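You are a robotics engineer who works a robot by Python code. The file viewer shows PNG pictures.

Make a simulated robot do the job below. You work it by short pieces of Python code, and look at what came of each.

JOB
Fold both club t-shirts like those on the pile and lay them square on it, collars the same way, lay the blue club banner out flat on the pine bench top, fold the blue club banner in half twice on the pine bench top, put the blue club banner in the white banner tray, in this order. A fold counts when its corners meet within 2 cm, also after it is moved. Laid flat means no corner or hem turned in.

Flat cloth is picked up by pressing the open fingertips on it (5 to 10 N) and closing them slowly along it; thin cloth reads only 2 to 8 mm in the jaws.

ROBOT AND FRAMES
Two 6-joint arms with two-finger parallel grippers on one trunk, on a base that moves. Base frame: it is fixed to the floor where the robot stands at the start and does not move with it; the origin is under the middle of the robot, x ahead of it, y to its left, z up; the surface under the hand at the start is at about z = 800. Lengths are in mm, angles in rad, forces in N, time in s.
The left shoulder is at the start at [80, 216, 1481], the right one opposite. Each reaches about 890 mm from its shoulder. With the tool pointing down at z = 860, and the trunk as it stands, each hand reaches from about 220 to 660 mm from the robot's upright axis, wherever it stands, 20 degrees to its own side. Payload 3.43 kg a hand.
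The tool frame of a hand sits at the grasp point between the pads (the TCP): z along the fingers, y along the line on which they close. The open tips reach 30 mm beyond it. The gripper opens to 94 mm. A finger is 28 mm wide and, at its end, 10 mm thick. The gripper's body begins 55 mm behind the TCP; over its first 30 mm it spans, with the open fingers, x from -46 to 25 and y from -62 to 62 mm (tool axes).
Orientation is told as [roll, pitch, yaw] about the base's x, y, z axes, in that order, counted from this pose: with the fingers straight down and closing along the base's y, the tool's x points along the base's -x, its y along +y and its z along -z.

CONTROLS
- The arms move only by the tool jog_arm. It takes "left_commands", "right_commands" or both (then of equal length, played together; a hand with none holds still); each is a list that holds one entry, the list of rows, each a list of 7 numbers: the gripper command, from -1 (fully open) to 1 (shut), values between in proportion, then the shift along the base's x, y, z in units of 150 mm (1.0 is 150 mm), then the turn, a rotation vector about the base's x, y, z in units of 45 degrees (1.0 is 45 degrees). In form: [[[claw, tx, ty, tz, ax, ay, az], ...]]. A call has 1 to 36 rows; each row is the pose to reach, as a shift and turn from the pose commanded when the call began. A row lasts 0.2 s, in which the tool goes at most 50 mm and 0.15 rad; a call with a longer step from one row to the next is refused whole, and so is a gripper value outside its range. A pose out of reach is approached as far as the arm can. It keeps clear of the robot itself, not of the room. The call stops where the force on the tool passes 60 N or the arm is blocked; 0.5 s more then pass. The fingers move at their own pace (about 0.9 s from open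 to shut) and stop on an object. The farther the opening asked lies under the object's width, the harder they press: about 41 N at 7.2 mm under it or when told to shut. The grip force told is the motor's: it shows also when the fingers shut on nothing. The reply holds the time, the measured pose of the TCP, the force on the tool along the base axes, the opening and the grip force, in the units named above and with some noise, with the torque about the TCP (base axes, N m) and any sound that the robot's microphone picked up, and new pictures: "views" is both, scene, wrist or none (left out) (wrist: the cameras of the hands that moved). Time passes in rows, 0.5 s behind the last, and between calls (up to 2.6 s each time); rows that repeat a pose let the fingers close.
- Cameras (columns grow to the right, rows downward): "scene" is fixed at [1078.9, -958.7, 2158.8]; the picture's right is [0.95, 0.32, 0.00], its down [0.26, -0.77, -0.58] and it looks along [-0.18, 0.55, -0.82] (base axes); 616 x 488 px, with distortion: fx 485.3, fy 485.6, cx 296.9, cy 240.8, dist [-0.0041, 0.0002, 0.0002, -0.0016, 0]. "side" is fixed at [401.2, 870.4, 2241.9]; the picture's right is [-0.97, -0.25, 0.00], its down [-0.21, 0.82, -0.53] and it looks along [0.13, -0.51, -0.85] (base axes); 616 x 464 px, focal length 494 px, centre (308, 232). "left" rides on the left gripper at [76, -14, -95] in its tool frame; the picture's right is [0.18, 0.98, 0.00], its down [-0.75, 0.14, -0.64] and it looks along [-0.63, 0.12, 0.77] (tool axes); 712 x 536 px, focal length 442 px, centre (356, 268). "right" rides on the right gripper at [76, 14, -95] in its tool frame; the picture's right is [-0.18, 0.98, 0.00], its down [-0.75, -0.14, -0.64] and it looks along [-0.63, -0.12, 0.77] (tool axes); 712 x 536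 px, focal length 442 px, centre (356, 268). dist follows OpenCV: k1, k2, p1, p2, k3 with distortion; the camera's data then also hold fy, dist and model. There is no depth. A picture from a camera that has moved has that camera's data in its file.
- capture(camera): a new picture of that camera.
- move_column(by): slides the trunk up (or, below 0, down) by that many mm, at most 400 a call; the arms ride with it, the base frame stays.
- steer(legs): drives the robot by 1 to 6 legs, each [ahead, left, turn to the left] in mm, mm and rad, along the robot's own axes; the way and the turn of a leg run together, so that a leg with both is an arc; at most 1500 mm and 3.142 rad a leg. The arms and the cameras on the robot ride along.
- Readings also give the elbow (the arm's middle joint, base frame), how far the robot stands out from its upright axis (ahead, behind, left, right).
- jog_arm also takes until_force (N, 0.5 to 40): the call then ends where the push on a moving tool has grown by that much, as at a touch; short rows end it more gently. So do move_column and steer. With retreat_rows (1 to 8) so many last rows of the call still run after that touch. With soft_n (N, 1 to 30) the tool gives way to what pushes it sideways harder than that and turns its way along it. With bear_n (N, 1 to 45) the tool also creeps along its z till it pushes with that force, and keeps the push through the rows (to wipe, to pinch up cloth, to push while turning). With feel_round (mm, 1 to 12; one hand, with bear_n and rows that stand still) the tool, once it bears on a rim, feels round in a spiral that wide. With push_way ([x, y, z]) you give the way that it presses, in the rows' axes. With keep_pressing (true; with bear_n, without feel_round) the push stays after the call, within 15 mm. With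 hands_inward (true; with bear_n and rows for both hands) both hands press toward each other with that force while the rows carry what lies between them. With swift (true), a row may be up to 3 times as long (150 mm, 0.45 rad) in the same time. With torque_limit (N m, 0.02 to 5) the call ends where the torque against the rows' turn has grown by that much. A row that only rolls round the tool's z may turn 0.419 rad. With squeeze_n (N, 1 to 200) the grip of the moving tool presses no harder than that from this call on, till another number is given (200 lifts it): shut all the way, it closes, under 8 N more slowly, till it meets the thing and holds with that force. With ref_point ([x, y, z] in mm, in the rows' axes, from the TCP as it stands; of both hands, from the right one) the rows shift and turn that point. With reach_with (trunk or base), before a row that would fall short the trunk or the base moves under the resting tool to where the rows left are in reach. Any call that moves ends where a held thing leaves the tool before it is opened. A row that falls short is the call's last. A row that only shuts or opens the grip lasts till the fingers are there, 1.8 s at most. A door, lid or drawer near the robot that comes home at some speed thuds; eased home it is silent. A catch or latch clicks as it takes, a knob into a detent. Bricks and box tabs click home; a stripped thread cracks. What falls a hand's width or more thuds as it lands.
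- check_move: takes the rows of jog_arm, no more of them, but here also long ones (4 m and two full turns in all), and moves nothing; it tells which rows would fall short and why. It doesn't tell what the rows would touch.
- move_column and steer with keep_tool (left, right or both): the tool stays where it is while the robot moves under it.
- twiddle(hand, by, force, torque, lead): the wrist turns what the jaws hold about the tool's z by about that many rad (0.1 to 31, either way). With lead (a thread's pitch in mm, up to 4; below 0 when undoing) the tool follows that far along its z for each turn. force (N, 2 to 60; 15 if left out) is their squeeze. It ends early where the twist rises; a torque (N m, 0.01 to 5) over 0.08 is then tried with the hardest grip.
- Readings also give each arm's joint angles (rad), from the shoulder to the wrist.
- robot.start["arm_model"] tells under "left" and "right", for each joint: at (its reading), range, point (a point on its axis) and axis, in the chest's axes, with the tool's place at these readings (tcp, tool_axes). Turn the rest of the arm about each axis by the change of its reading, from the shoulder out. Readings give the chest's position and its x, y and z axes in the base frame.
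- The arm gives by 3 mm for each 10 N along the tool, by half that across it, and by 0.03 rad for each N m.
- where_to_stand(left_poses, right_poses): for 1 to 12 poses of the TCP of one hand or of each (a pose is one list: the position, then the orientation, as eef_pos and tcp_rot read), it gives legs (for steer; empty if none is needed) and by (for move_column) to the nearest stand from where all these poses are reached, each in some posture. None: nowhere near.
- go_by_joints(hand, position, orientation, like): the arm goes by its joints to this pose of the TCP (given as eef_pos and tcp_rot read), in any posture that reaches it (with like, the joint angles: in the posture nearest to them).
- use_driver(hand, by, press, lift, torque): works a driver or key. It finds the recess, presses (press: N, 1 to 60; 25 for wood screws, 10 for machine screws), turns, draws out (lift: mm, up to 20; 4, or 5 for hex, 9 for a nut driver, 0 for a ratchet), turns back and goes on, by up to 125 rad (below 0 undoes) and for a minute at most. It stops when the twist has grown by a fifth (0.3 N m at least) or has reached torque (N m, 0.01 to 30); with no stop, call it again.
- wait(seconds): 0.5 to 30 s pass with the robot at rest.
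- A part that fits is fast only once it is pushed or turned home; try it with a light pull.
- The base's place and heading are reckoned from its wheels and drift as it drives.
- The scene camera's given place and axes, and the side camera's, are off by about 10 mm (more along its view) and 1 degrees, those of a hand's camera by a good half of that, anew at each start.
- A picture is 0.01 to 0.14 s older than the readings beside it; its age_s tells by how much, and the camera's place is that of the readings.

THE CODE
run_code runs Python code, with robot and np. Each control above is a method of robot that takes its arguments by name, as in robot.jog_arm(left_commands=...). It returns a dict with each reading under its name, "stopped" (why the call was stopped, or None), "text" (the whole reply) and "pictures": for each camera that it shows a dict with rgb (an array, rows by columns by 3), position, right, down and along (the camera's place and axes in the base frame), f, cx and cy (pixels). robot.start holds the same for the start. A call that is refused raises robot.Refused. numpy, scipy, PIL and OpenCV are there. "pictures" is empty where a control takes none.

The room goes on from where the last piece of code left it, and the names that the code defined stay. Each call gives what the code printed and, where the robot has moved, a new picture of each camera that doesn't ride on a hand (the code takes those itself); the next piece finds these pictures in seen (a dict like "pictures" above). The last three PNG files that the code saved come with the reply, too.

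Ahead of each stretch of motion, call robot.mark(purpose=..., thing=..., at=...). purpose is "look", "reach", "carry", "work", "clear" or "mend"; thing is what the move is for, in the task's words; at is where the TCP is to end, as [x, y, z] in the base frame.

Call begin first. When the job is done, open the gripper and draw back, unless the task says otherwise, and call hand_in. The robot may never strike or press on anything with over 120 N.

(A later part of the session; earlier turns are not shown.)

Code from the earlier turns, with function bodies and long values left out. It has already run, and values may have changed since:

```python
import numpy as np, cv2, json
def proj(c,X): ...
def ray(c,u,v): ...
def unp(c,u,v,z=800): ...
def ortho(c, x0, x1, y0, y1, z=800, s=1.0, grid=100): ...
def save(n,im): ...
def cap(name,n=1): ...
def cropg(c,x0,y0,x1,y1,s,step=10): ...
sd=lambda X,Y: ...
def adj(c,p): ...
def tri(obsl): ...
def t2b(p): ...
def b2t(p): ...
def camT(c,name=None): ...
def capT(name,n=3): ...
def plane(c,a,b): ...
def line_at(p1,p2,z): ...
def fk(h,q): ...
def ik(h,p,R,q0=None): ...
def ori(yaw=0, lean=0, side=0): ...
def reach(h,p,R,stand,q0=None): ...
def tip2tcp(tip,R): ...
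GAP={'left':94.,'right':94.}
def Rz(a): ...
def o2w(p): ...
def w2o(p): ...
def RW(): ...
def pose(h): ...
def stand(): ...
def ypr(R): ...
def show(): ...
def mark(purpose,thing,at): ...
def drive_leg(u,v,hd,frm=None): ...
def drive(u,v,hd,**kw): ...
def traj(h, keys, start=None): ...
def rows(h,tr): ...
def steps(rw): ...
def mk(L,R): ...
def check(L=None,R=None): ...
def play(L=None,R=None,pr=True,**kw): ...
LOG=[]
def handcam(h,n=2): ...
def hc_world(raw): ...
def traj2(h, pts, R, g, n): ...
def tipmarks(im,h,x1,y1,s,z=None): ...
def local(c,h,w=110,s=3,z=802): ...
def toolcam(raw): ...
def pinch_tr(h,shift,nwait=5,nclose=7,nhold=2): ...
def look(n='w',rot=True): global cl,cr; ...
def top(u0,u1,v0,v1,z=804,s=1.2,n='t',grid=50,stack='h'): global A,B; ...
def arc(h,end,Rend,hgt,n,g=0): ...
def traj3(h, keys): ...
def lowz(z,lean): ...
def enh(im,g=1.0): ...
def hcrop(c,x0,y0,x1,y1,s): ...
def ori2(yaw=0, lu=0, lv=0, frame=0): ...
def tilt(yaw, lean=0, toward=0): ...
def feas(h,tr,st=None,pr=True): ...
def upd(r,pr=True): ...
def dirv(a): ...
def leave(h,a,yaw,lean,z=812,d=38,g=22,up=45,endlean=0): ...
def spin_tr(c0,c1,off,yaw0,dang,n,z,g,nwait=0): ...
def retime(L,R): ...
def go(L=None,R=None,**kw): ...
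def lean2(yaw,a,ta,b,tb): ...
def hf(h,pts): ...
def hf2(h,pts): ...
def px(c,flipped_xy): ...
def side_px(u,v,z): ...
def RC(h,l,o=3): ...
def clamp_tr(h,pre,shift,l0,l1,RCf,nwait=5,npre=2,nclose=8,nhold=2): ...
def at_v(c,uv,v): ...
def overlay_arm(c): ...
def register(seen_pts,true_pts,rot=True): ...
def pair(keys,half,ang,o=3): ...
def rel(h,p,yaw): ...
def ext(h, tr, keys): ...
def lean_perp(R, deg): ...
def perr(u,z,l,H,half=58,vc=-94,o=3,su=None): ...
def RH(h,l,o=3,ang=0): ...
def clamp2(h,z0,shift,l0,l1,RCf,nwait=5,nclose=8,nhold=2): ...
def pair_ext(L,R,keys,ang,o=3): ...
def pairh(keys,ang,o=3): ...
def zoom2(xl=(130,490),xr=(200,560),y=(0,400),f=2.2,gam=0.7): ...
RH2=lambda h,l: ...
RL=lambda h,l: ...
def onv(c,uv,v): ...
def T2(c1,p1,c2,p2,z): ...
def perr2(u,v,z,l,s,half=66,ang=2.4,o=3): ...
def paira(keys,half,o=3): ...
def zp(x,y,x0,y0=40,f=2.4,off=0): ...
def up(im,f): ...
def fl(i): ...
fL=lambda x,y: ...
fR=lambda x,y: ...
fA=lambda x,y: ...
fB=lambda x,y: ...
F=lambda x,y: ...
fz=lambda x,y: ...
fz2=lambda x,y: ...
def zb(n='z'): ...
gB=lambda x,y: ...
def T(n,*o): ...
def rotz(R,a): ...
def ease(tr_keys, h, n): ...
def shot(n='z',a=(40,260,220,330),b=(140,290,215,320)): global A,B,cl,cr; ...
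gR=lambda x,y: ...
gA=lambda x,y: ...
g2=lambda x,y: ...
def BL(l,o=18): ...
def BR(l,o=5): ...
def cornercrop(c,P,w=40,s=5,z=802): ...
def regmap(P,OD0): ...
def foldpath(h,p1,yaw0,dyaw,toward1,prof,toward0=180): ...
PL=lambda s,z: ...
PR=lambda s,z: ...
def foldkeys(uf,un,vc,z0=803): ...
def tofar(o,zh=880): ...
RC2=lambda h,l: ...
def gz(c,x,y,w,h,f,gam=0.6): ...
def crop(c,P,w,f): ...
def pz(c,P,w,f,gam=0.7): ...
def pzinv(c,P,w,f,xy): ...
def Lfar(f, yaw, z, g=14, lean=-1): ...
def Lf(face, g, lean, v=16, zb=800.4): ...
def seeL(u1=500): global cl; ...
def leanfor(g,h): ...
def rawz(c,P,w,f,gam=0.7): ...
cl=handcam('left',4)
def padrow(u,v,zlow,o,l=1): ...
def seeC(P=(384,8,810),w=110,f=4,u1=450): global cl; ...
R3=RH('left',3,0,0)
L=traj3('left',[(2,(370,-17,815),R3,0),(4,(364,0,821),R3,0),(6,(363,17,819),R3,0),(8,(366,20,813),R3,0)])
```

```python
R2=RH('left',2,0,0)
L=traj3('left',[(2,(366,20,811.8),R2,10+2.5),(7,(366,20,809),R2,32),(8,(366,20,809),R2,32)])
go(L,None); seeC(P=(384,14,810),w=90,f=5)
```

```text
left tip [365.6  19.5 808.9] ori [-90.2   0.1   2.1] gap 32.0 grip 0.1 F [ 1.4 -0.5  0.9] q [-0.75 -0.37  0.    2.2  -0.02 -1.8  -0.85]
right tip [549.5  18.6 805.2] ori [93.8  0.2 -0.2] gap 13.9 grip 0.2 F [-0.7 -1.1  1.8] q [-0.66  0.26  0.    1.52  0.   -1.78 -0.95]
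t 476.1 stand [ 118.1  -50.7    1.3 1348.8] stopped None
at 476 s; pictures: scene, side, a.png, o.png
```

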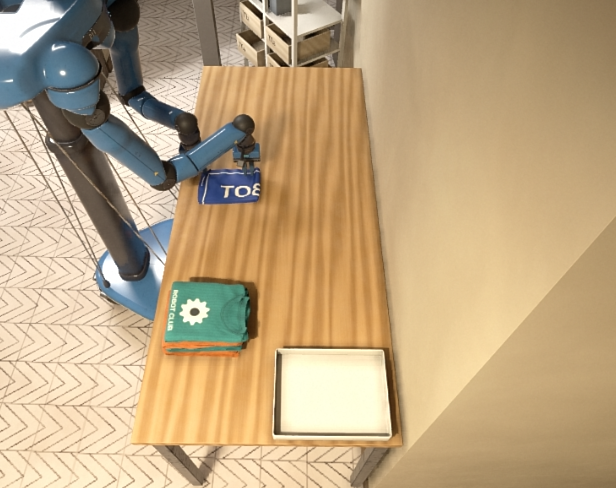

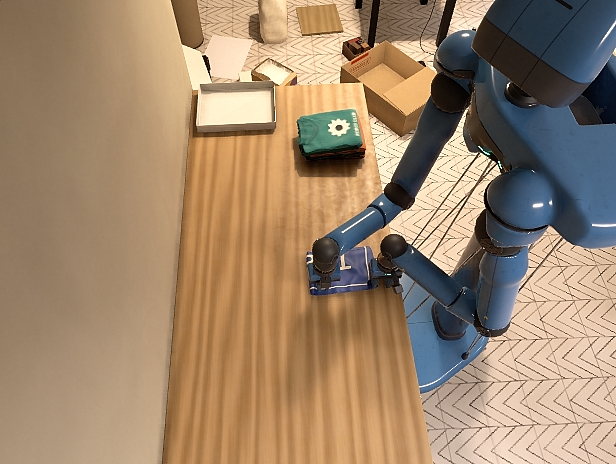

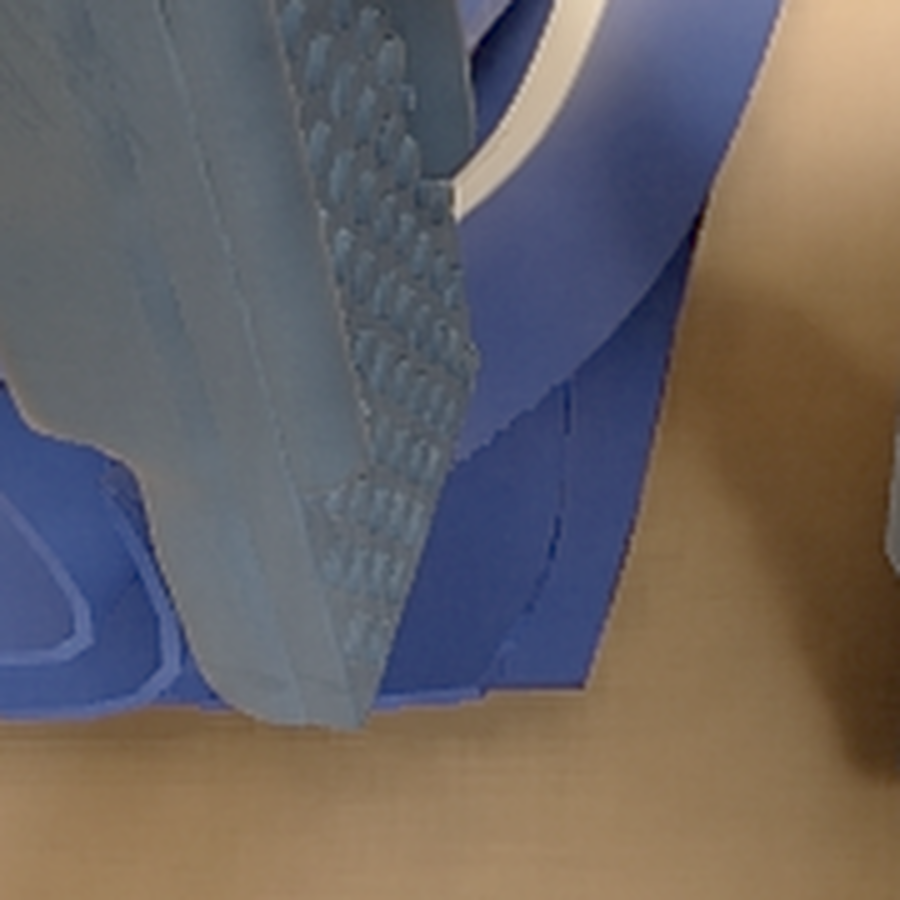

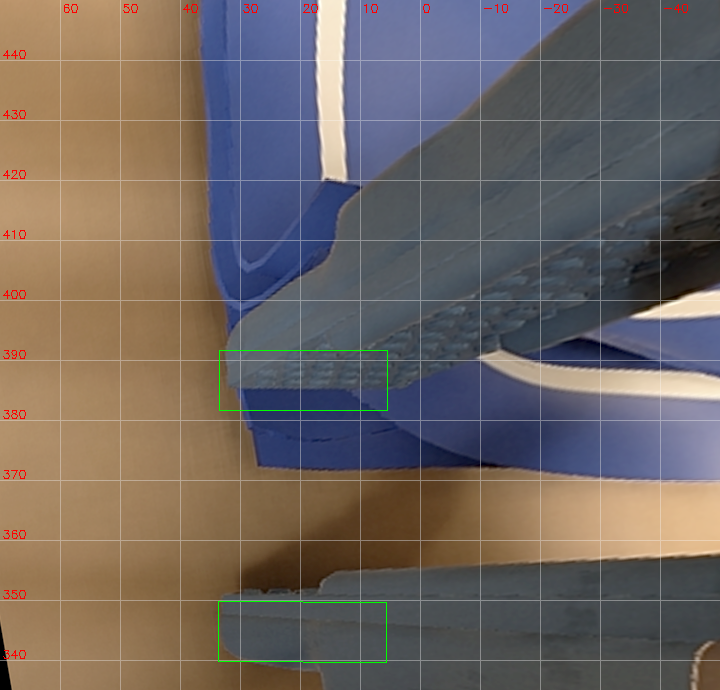

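```python
cl=handcam('left',6)
im=pz(cl,(396,22,812),60,8,0.5)
save('a',im)
A=capT('scene',4);B=capT('side',4)
save('c',np.hstack([rawz(A,(390,15,810),20,16),rawz(B,(390,15,810),20,16)]))
print(cl['position'])
```

```text
[346.09895838  91.40045323 930.01363703]
at 476 s; pictures: a.png, c.png
```

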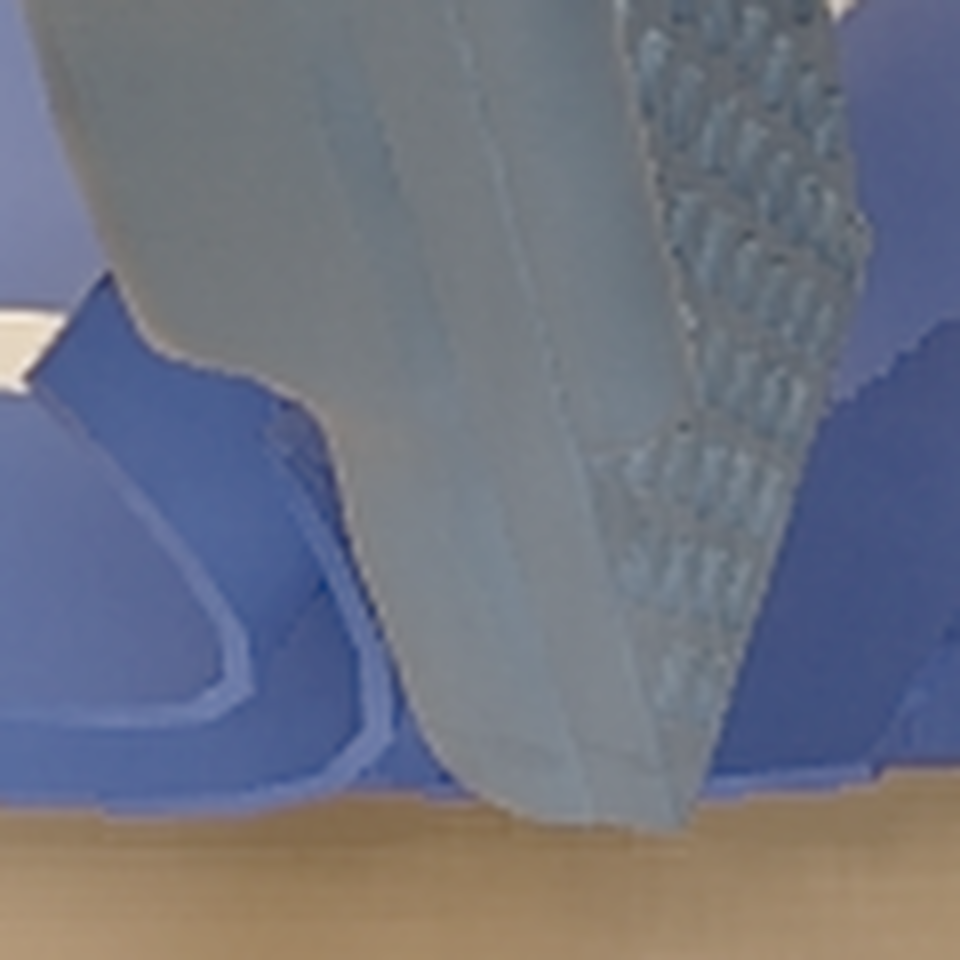

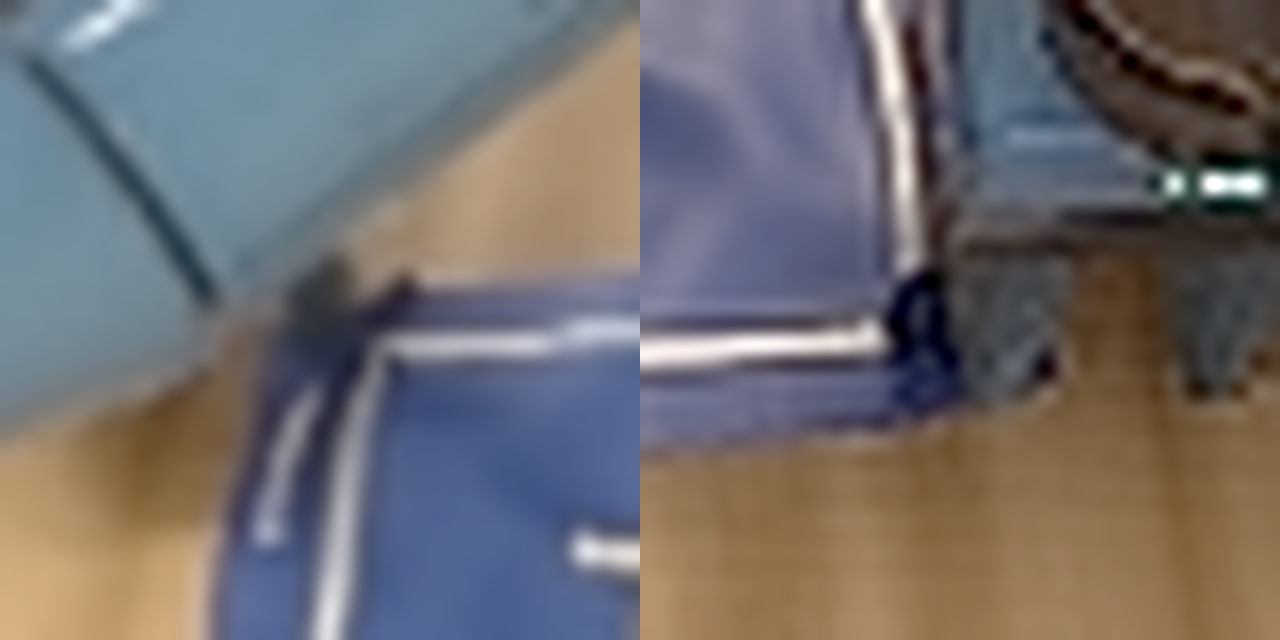

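```python
mark('work','blue club banner',(355,20,804))
L=traj3('left',[(4,(367,20,804.3),R2,32),(5,(367,20,804.0),R2,32),(13,(356,20,804.0),R2,14),(14,(356,20,804.0),R2,14)])
go(L,None); seeC(P=(384,14,810),w=90,f=5)
```

```text
left tip [356.7  20.6 804.1] ori [-89.8  -0.2   1.9] gap 14.2 grip 0.1 F [ 3.2 -0.1 -0.8] q [-0.77 -0.39  0.    2.2  -0.03 -1.79 -0.82]
right tip [549.5  18.6 805.2] ori [93.8  0.2 -0.2] gap 13.9 grip 0.2 F [-0.7 -1.1  1.6] q [-0.66  0.26  0.    1.52  0.   -1.78 -0.95]
t 479.7 stand [ 118.1  -50.7    1.3 1348.8] stopped None
at 480 s; pictures: scene, side, a.png, o.png
```

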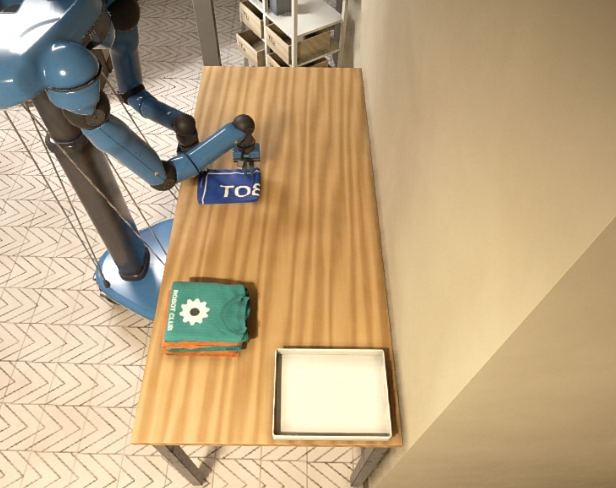

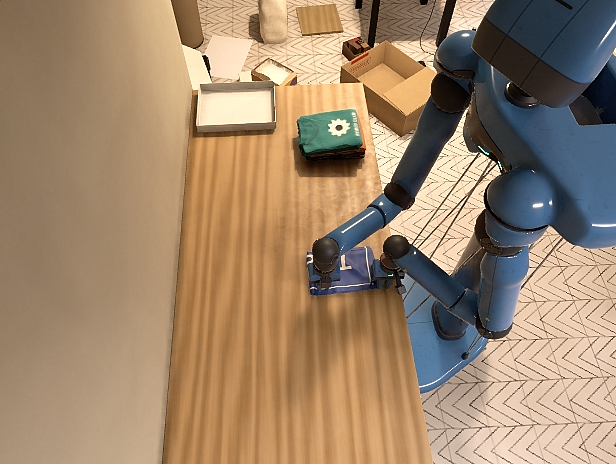

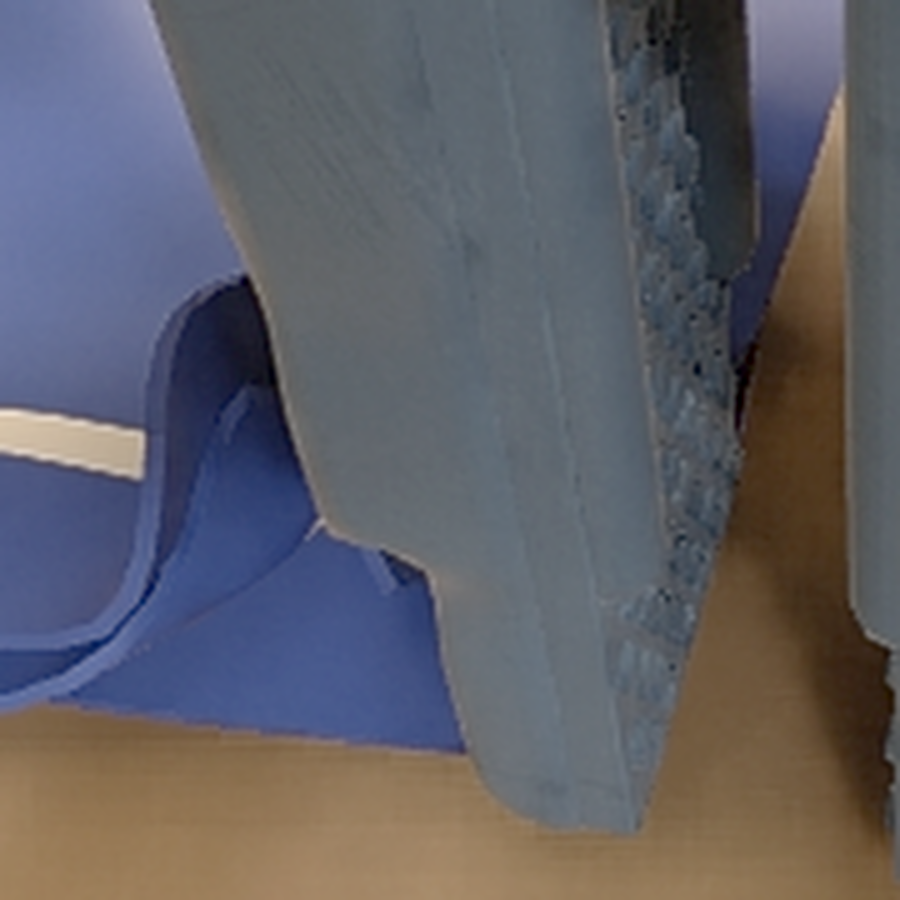

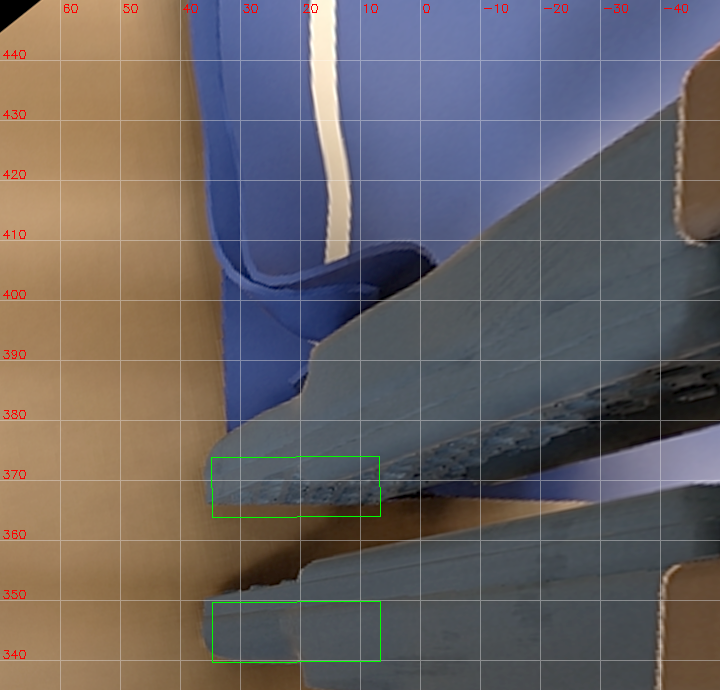

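```python
cl=handcam('left',6)
save('a',pz(cl,(392,18,812),60,8,0.5))
A=capT('scene',6);B=capT('side',6)
save('c',np.hstack([rawz(A,(390,15,810),20,16),rawz(B,(390,15,810),20,16)]))
save('w',gz(cl,0,0,712,400,1.8,0.7))
print(cl['position'])
```

```text
[337.00844962  91.81827325 925.60185791]
at 480 s; pictures: a.png, c.png, w.png
```

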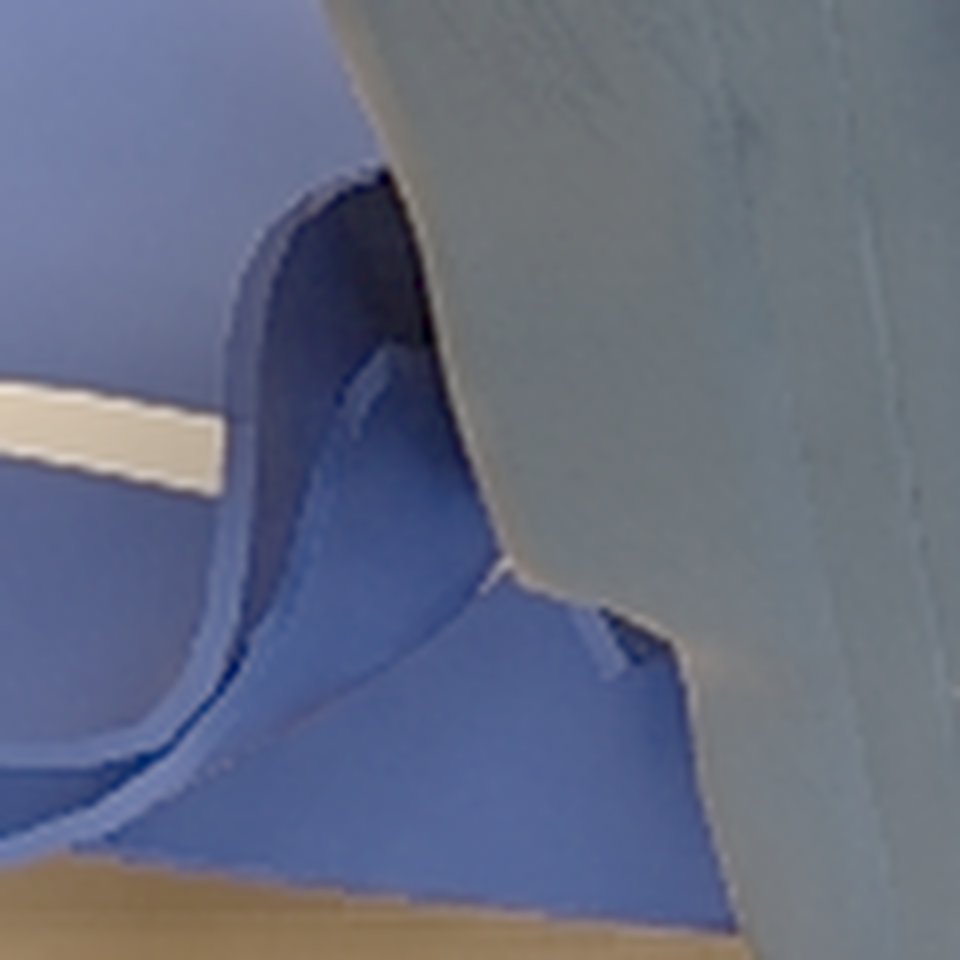

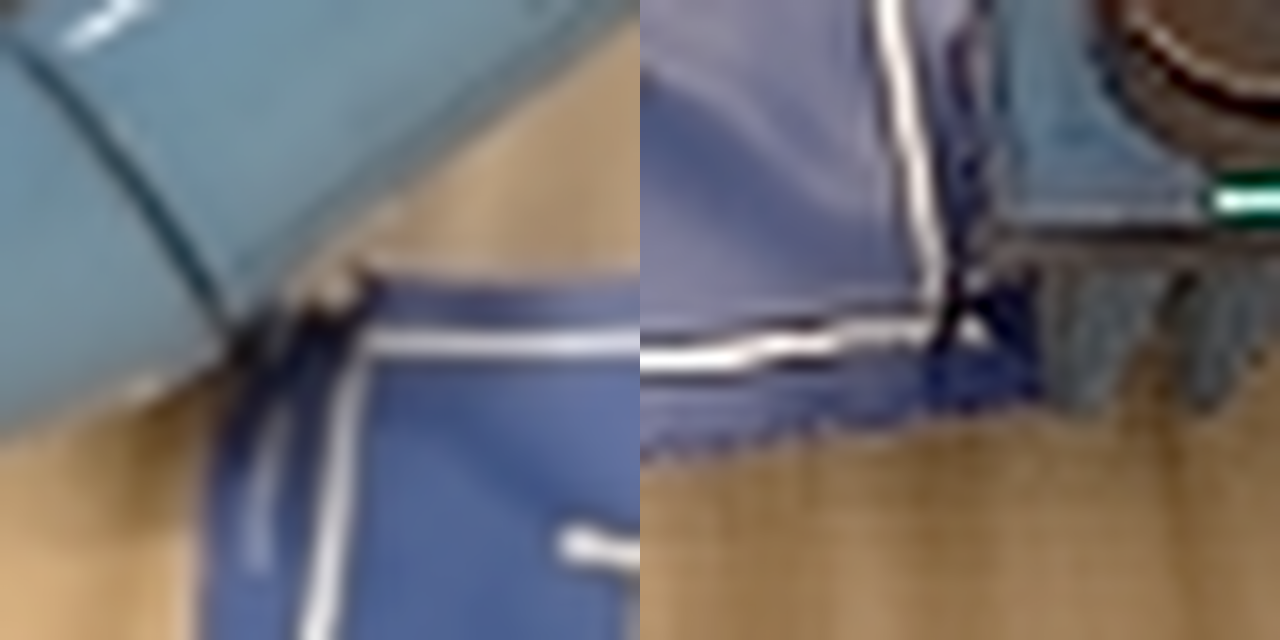

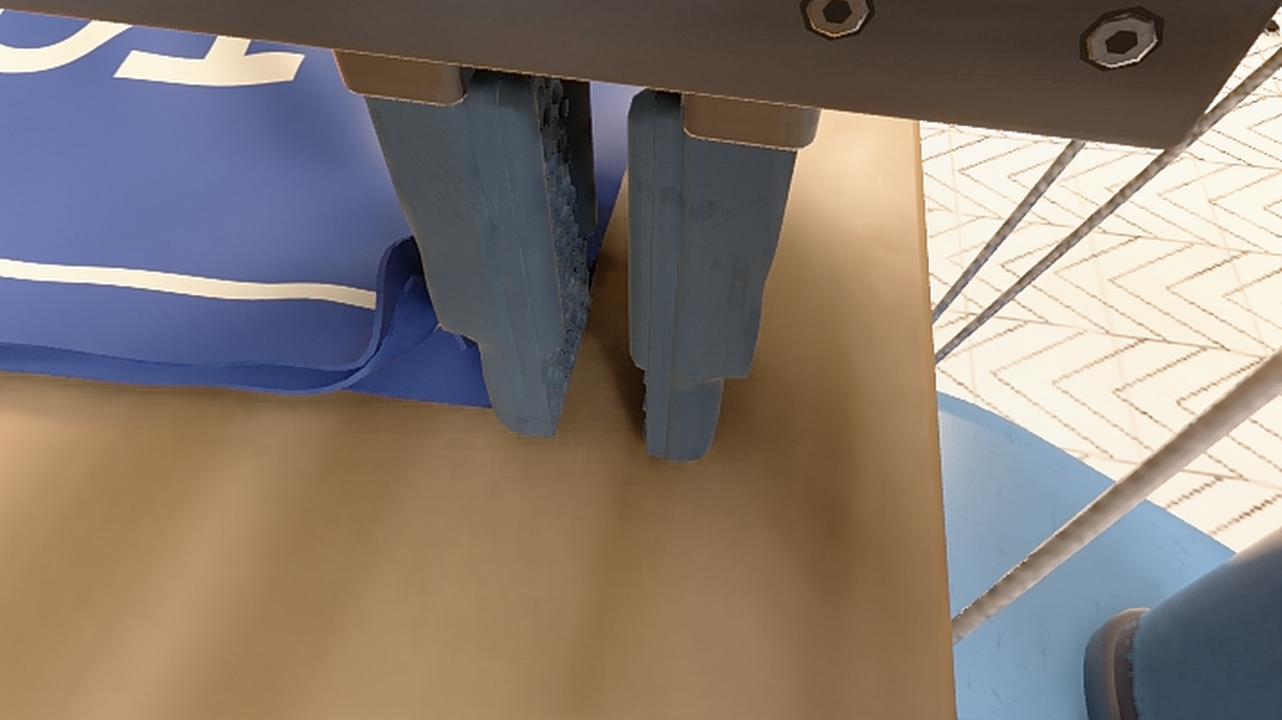

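```python
c_prev=cl
mark('mend','blue club banner',(400,20,845))
R7=RH('left',8,0,0)
L=traj3('left',[(2,(354,20,812),R2,14),(5,(358,20,842),R7,18),(9,(398,20,846),R7,52)])
go(L,None); seeC(P=(390,14,812),w=80,f=6)
print(cl['position'])
```

```text
left tip [397.9  19.2 845.8] ori [-90.1   0.3   8. ] gap 52.1 grip 0.1 F [1.7 0.8 0.1] q [-0.72 -0.33  0.    2.28 -0.09 -1.84 -0.9 ]
right tip [549.7  18.6 805.2] ori [93.8  0.3 -0.2] gap 13.9 grip 0.0 F [-1.  -1.1  1.6] q [-0.66  0.26  0.    1.52  0.   -1.78 -0.95]
t 481.9 stand [ 118.1  -50.7    1.3 1348.8] stopped None
[366.11510322  91.573587   963.67137933]
at 482 s; pictures: scene, side, a.png, o.png
```

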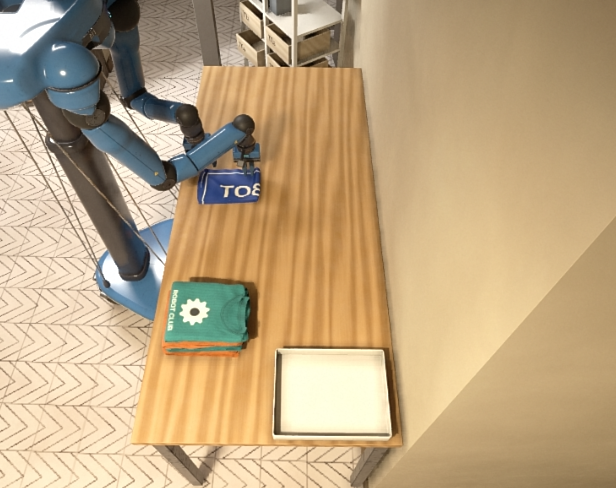

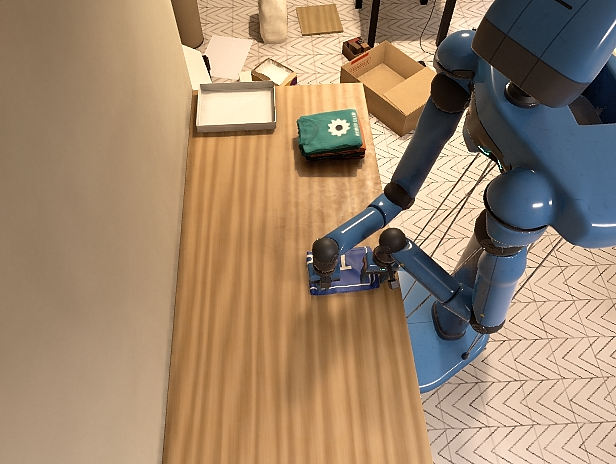

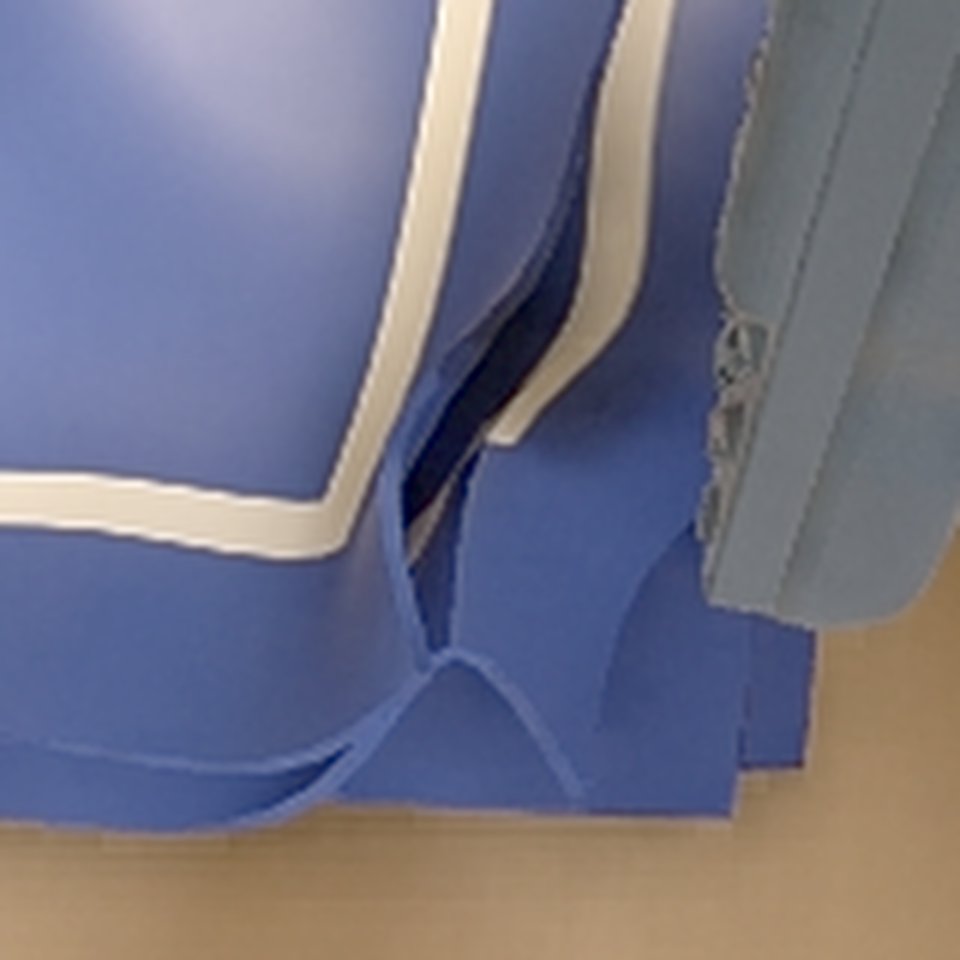

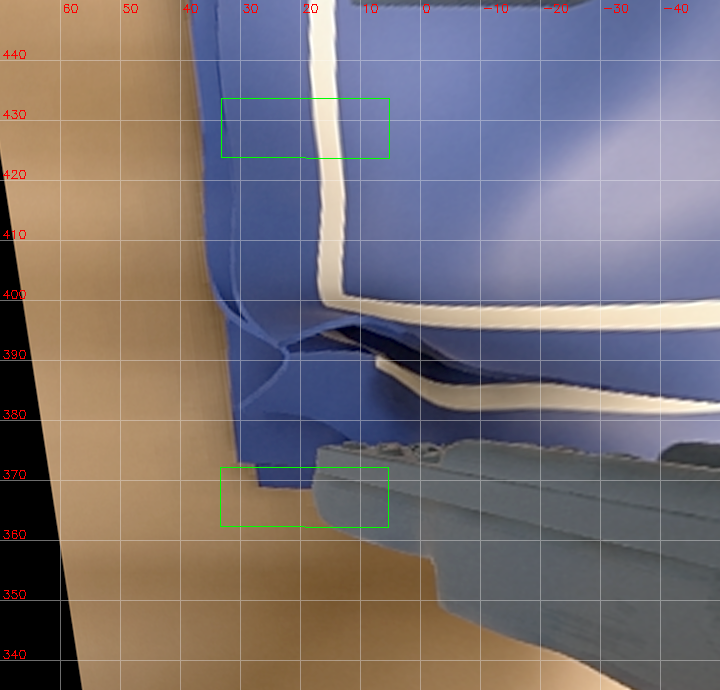

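```python
mark('work','blue club banner',(414,21,806))
k1=Lf(383.5,52,7,v=21,zb=826); k2=Lf(386,52,7,v=21,zb=815); k3=Lf(388.5,52,6,v=21,zb=807); k4=Lf(388.5,52,6,v=21,zb=803.0)
L=traj3('left',[(4,)+k1,(7,)+k2,(10,)+k3,(12,)+k4,(13,)+k4])
pr,Rr_=pose('right')
Rt=traj3('right',[(6,pr+[0,0,-1.2],Rr_,GAP['right']),(13,pr+[0,0,-1.2],Rr_,GAP['right'])])
go(L,Rt); seeC(P=(390,14,812),w=80,f=6)
print(cl['position'])
```

```text
left tip [414.4  20.7 807.9] ori [-89.9  -0.2   6.1] gap 52.1 grip 0.2 F [2.4 0.2 3.9] q [-0.66 -0.3   0.    2.14 -0.07 -1.76 -0.95]
right tip [549.7  18.5 805. ] ori [93.8  0.3 -0.2] gap 13.9 grip 0.2 F [-1.2 -0.6  3.6] q [-0.66  0.26  0.    1.52  0.   -1.78 -0.95]
t 484.7 stand [ 118.1  -50.7    1.3 1348.8] stopped None
[386.21282694  92.17487727 927.51717247]
at 485 s; pictures: scene, side, a.png, o.png
```

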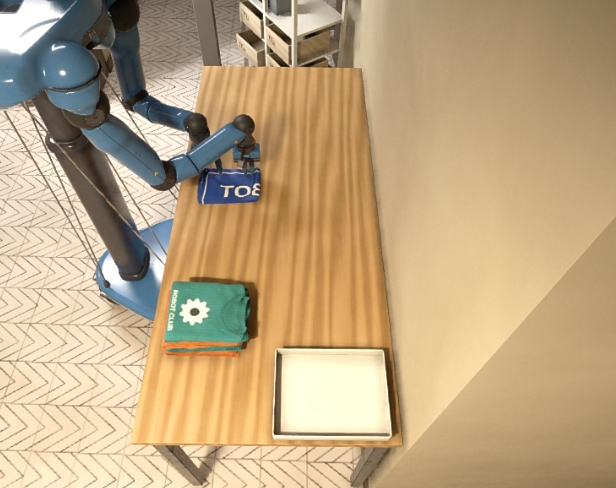

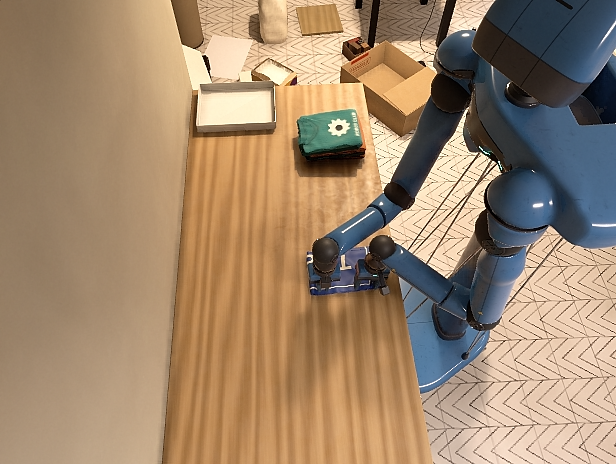

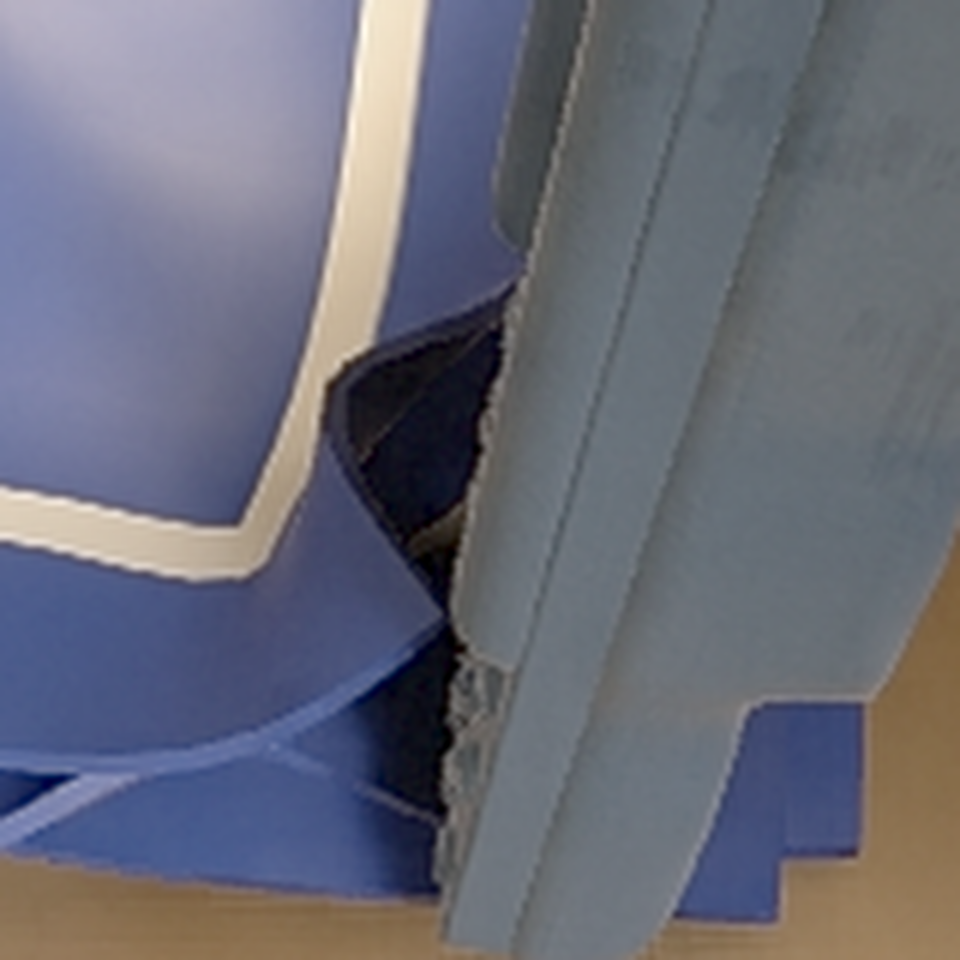

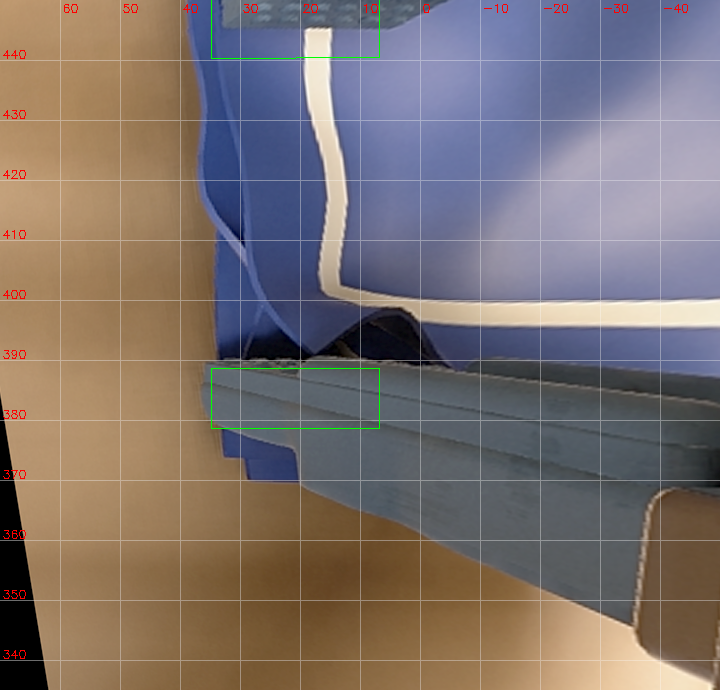

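```python
pl,Rl_=pose('left'); pr,Rr_=pose('right')
mark('work','blue club banner',tuple(pl+[-18,0,0]))
L=traj3('left',[(2,pl+[0,0,0.5],Rl_,52),(10,pl+[-18,0,0.3],Rl_,52),(11,pl+[-18,0,0.3],Rl_,52)])
Rt=traj3('right',[(2,pr+[0,0,-1.0],Rr_,GAP['right']),(11,pr+[0,0,-1.0],Rr_,GAP['right'])])
go(L,Rt); seeC(P=(384,14,808),w=90,f=5)
print(cl['position'])
```

```text
left tip [396.   21.1 807.7] ori [-89.9  -0.2   6.1] gap 52.1 grip 0.0 F [ 1.6 -0.2 -0.2] q [-0.7  -0.34  0.    2.17 -0.07 -1.75 -0.9 ]
right tip [549.6  18.7 804.8] ori [93.8  0.3 -0.2] gap 13.9 grip 0.1 F [-1.4 -1.4  5.5] q [-0.66  0.26  0.    1.52  0.   -1.78 -0.95]
t 486.9 stand [ 118.1  -50.7    1.3 1348.8] stopped None
[367.70714829  92.37452173 927.31717247]
at 487 s; pictures: scene, side, a.png, o.png
```

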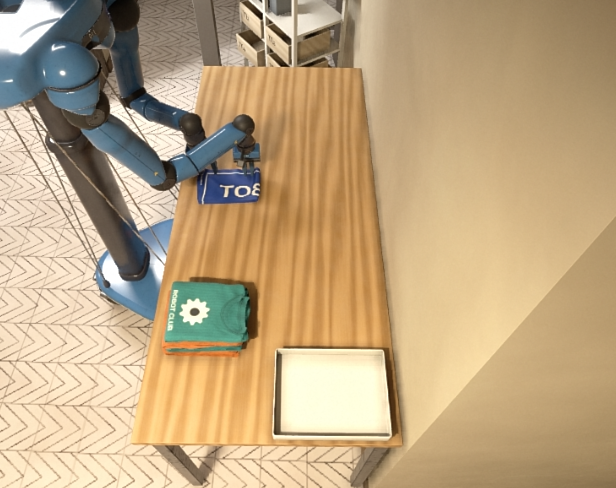

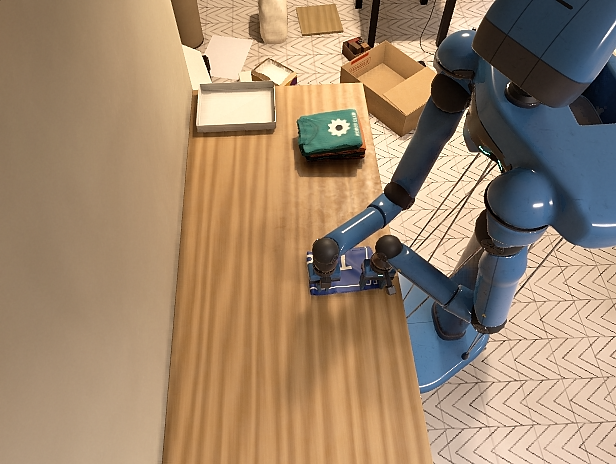

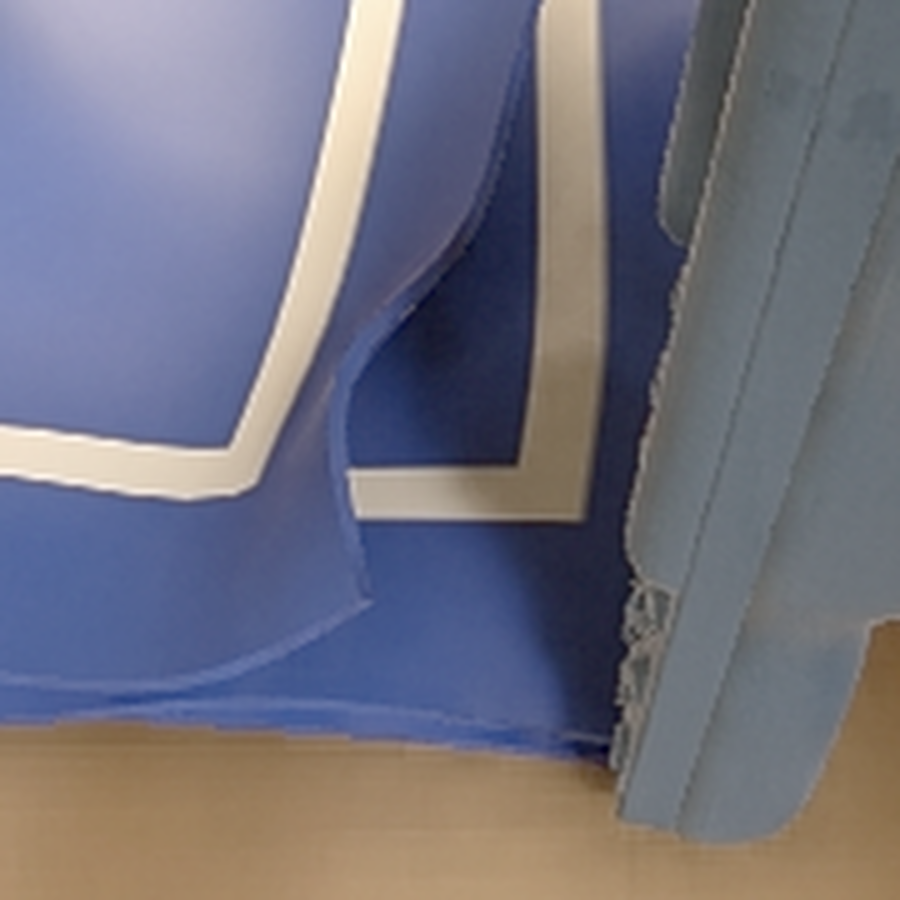

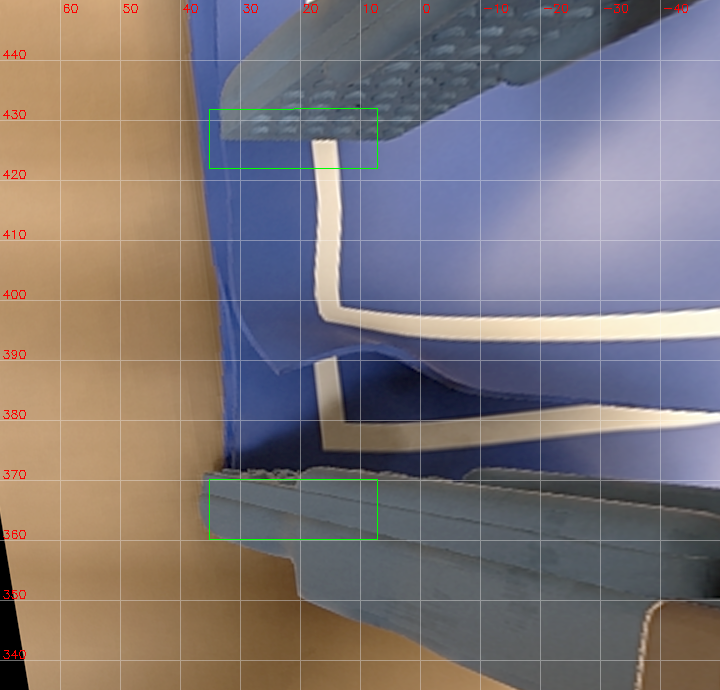

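```python
print(len(LOG))
for i,r in enumerate(LOG[-22:]):
    c=hc_world(r); print(len(LOG)-22+i, r['hand'], c['position'].round(0), proj(c,np.array([590,42,812.])).round(0))
```

```text
282
260 left [320.  87. 919.] [915. 173.]
261 left [311.  88. 939.] [808. 124.]
262 left [332.  83. 920.] [938. 166.]
263 left [303.  81. 912.] [836. 123.]
264 left [351.  82. 955.] [771.  73.]
265 left [349.  78. 927.] [902. 130.]
266 left [363.  76. 923.] [970. 165.]
267 left [363.  76. 923.] [968. 164.]
268 left [339. 104. 956.] [836. 145.]
269 left [339. 104. 956.] [836. 145.]
270 left [339. 104. 956.] [836. 145.]
271 right [541. -64. 934.] [261. 283.]
272 left [351.  46. 948.] [1027.   65.]
273 left [349.  54. 927.] [1120.  124.]
274 left [345.  93. 934.] [974. 222.]
275 left [346.  91. 930.] [1003.  231.]
276 left [346.  91. 930.] [1003.  231.]
277 left [337.  92. 926.] [1032.  249.]
278 left [337.  92. 926.] [1032.  249.]
279 left [366.  92. 964.] [792. 143.]
280 left [386.  92. 928.] [855. 200.]
281 left [368.  92. 927.] [893. 206.]
at 487 s; pictures: none, as the robot has not moved
```

```python
pl,Rl_=pose('left'); pr,Rr_=pose('right')
mark('reach','blue club banner',(391,20,814))
k=Lf(375,32,3,v=20,zb=812)
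L=traj3('left',[(2,pl+[0,0,6],Rl_,52),(7,)+k])
Rt=traj3('right',[(7,pr+[0,0,24],Rr_,GAP['right'])])
go(L,Rt); seeC(P=(384,14,808),w=90,f=5)
cr=handcam('right',2); save('b',gz(cr,0,0,712,400,1.5,0.7))
print(cl['position'])
```

```text
left tip [391.5  20.1 812.8] ori [-89.9  -0.1   3. ] gap 32.3 grip 0.0 F [ 0.6 -0.5 -0.7] q [-0.69 -0.32  0.    2.18 -0.04 -1.82 -0.92]
right tip [550.   18.  825.7] ori [93.8  0.1 -0.2] gap 14.2 grip 0.1 F [ 0.5 -0.7 -0.9] q [-0.66  0.27  0.    1.58  0.   -1.84 -0.95]
t 488.8 stand [ 118.1  -50.7    1.3 1348.8] stopped None
[369.86018721  91.64054848 933.75696775]
at 489 s; pictures: scene, side, a.png, o.png, b.png
```

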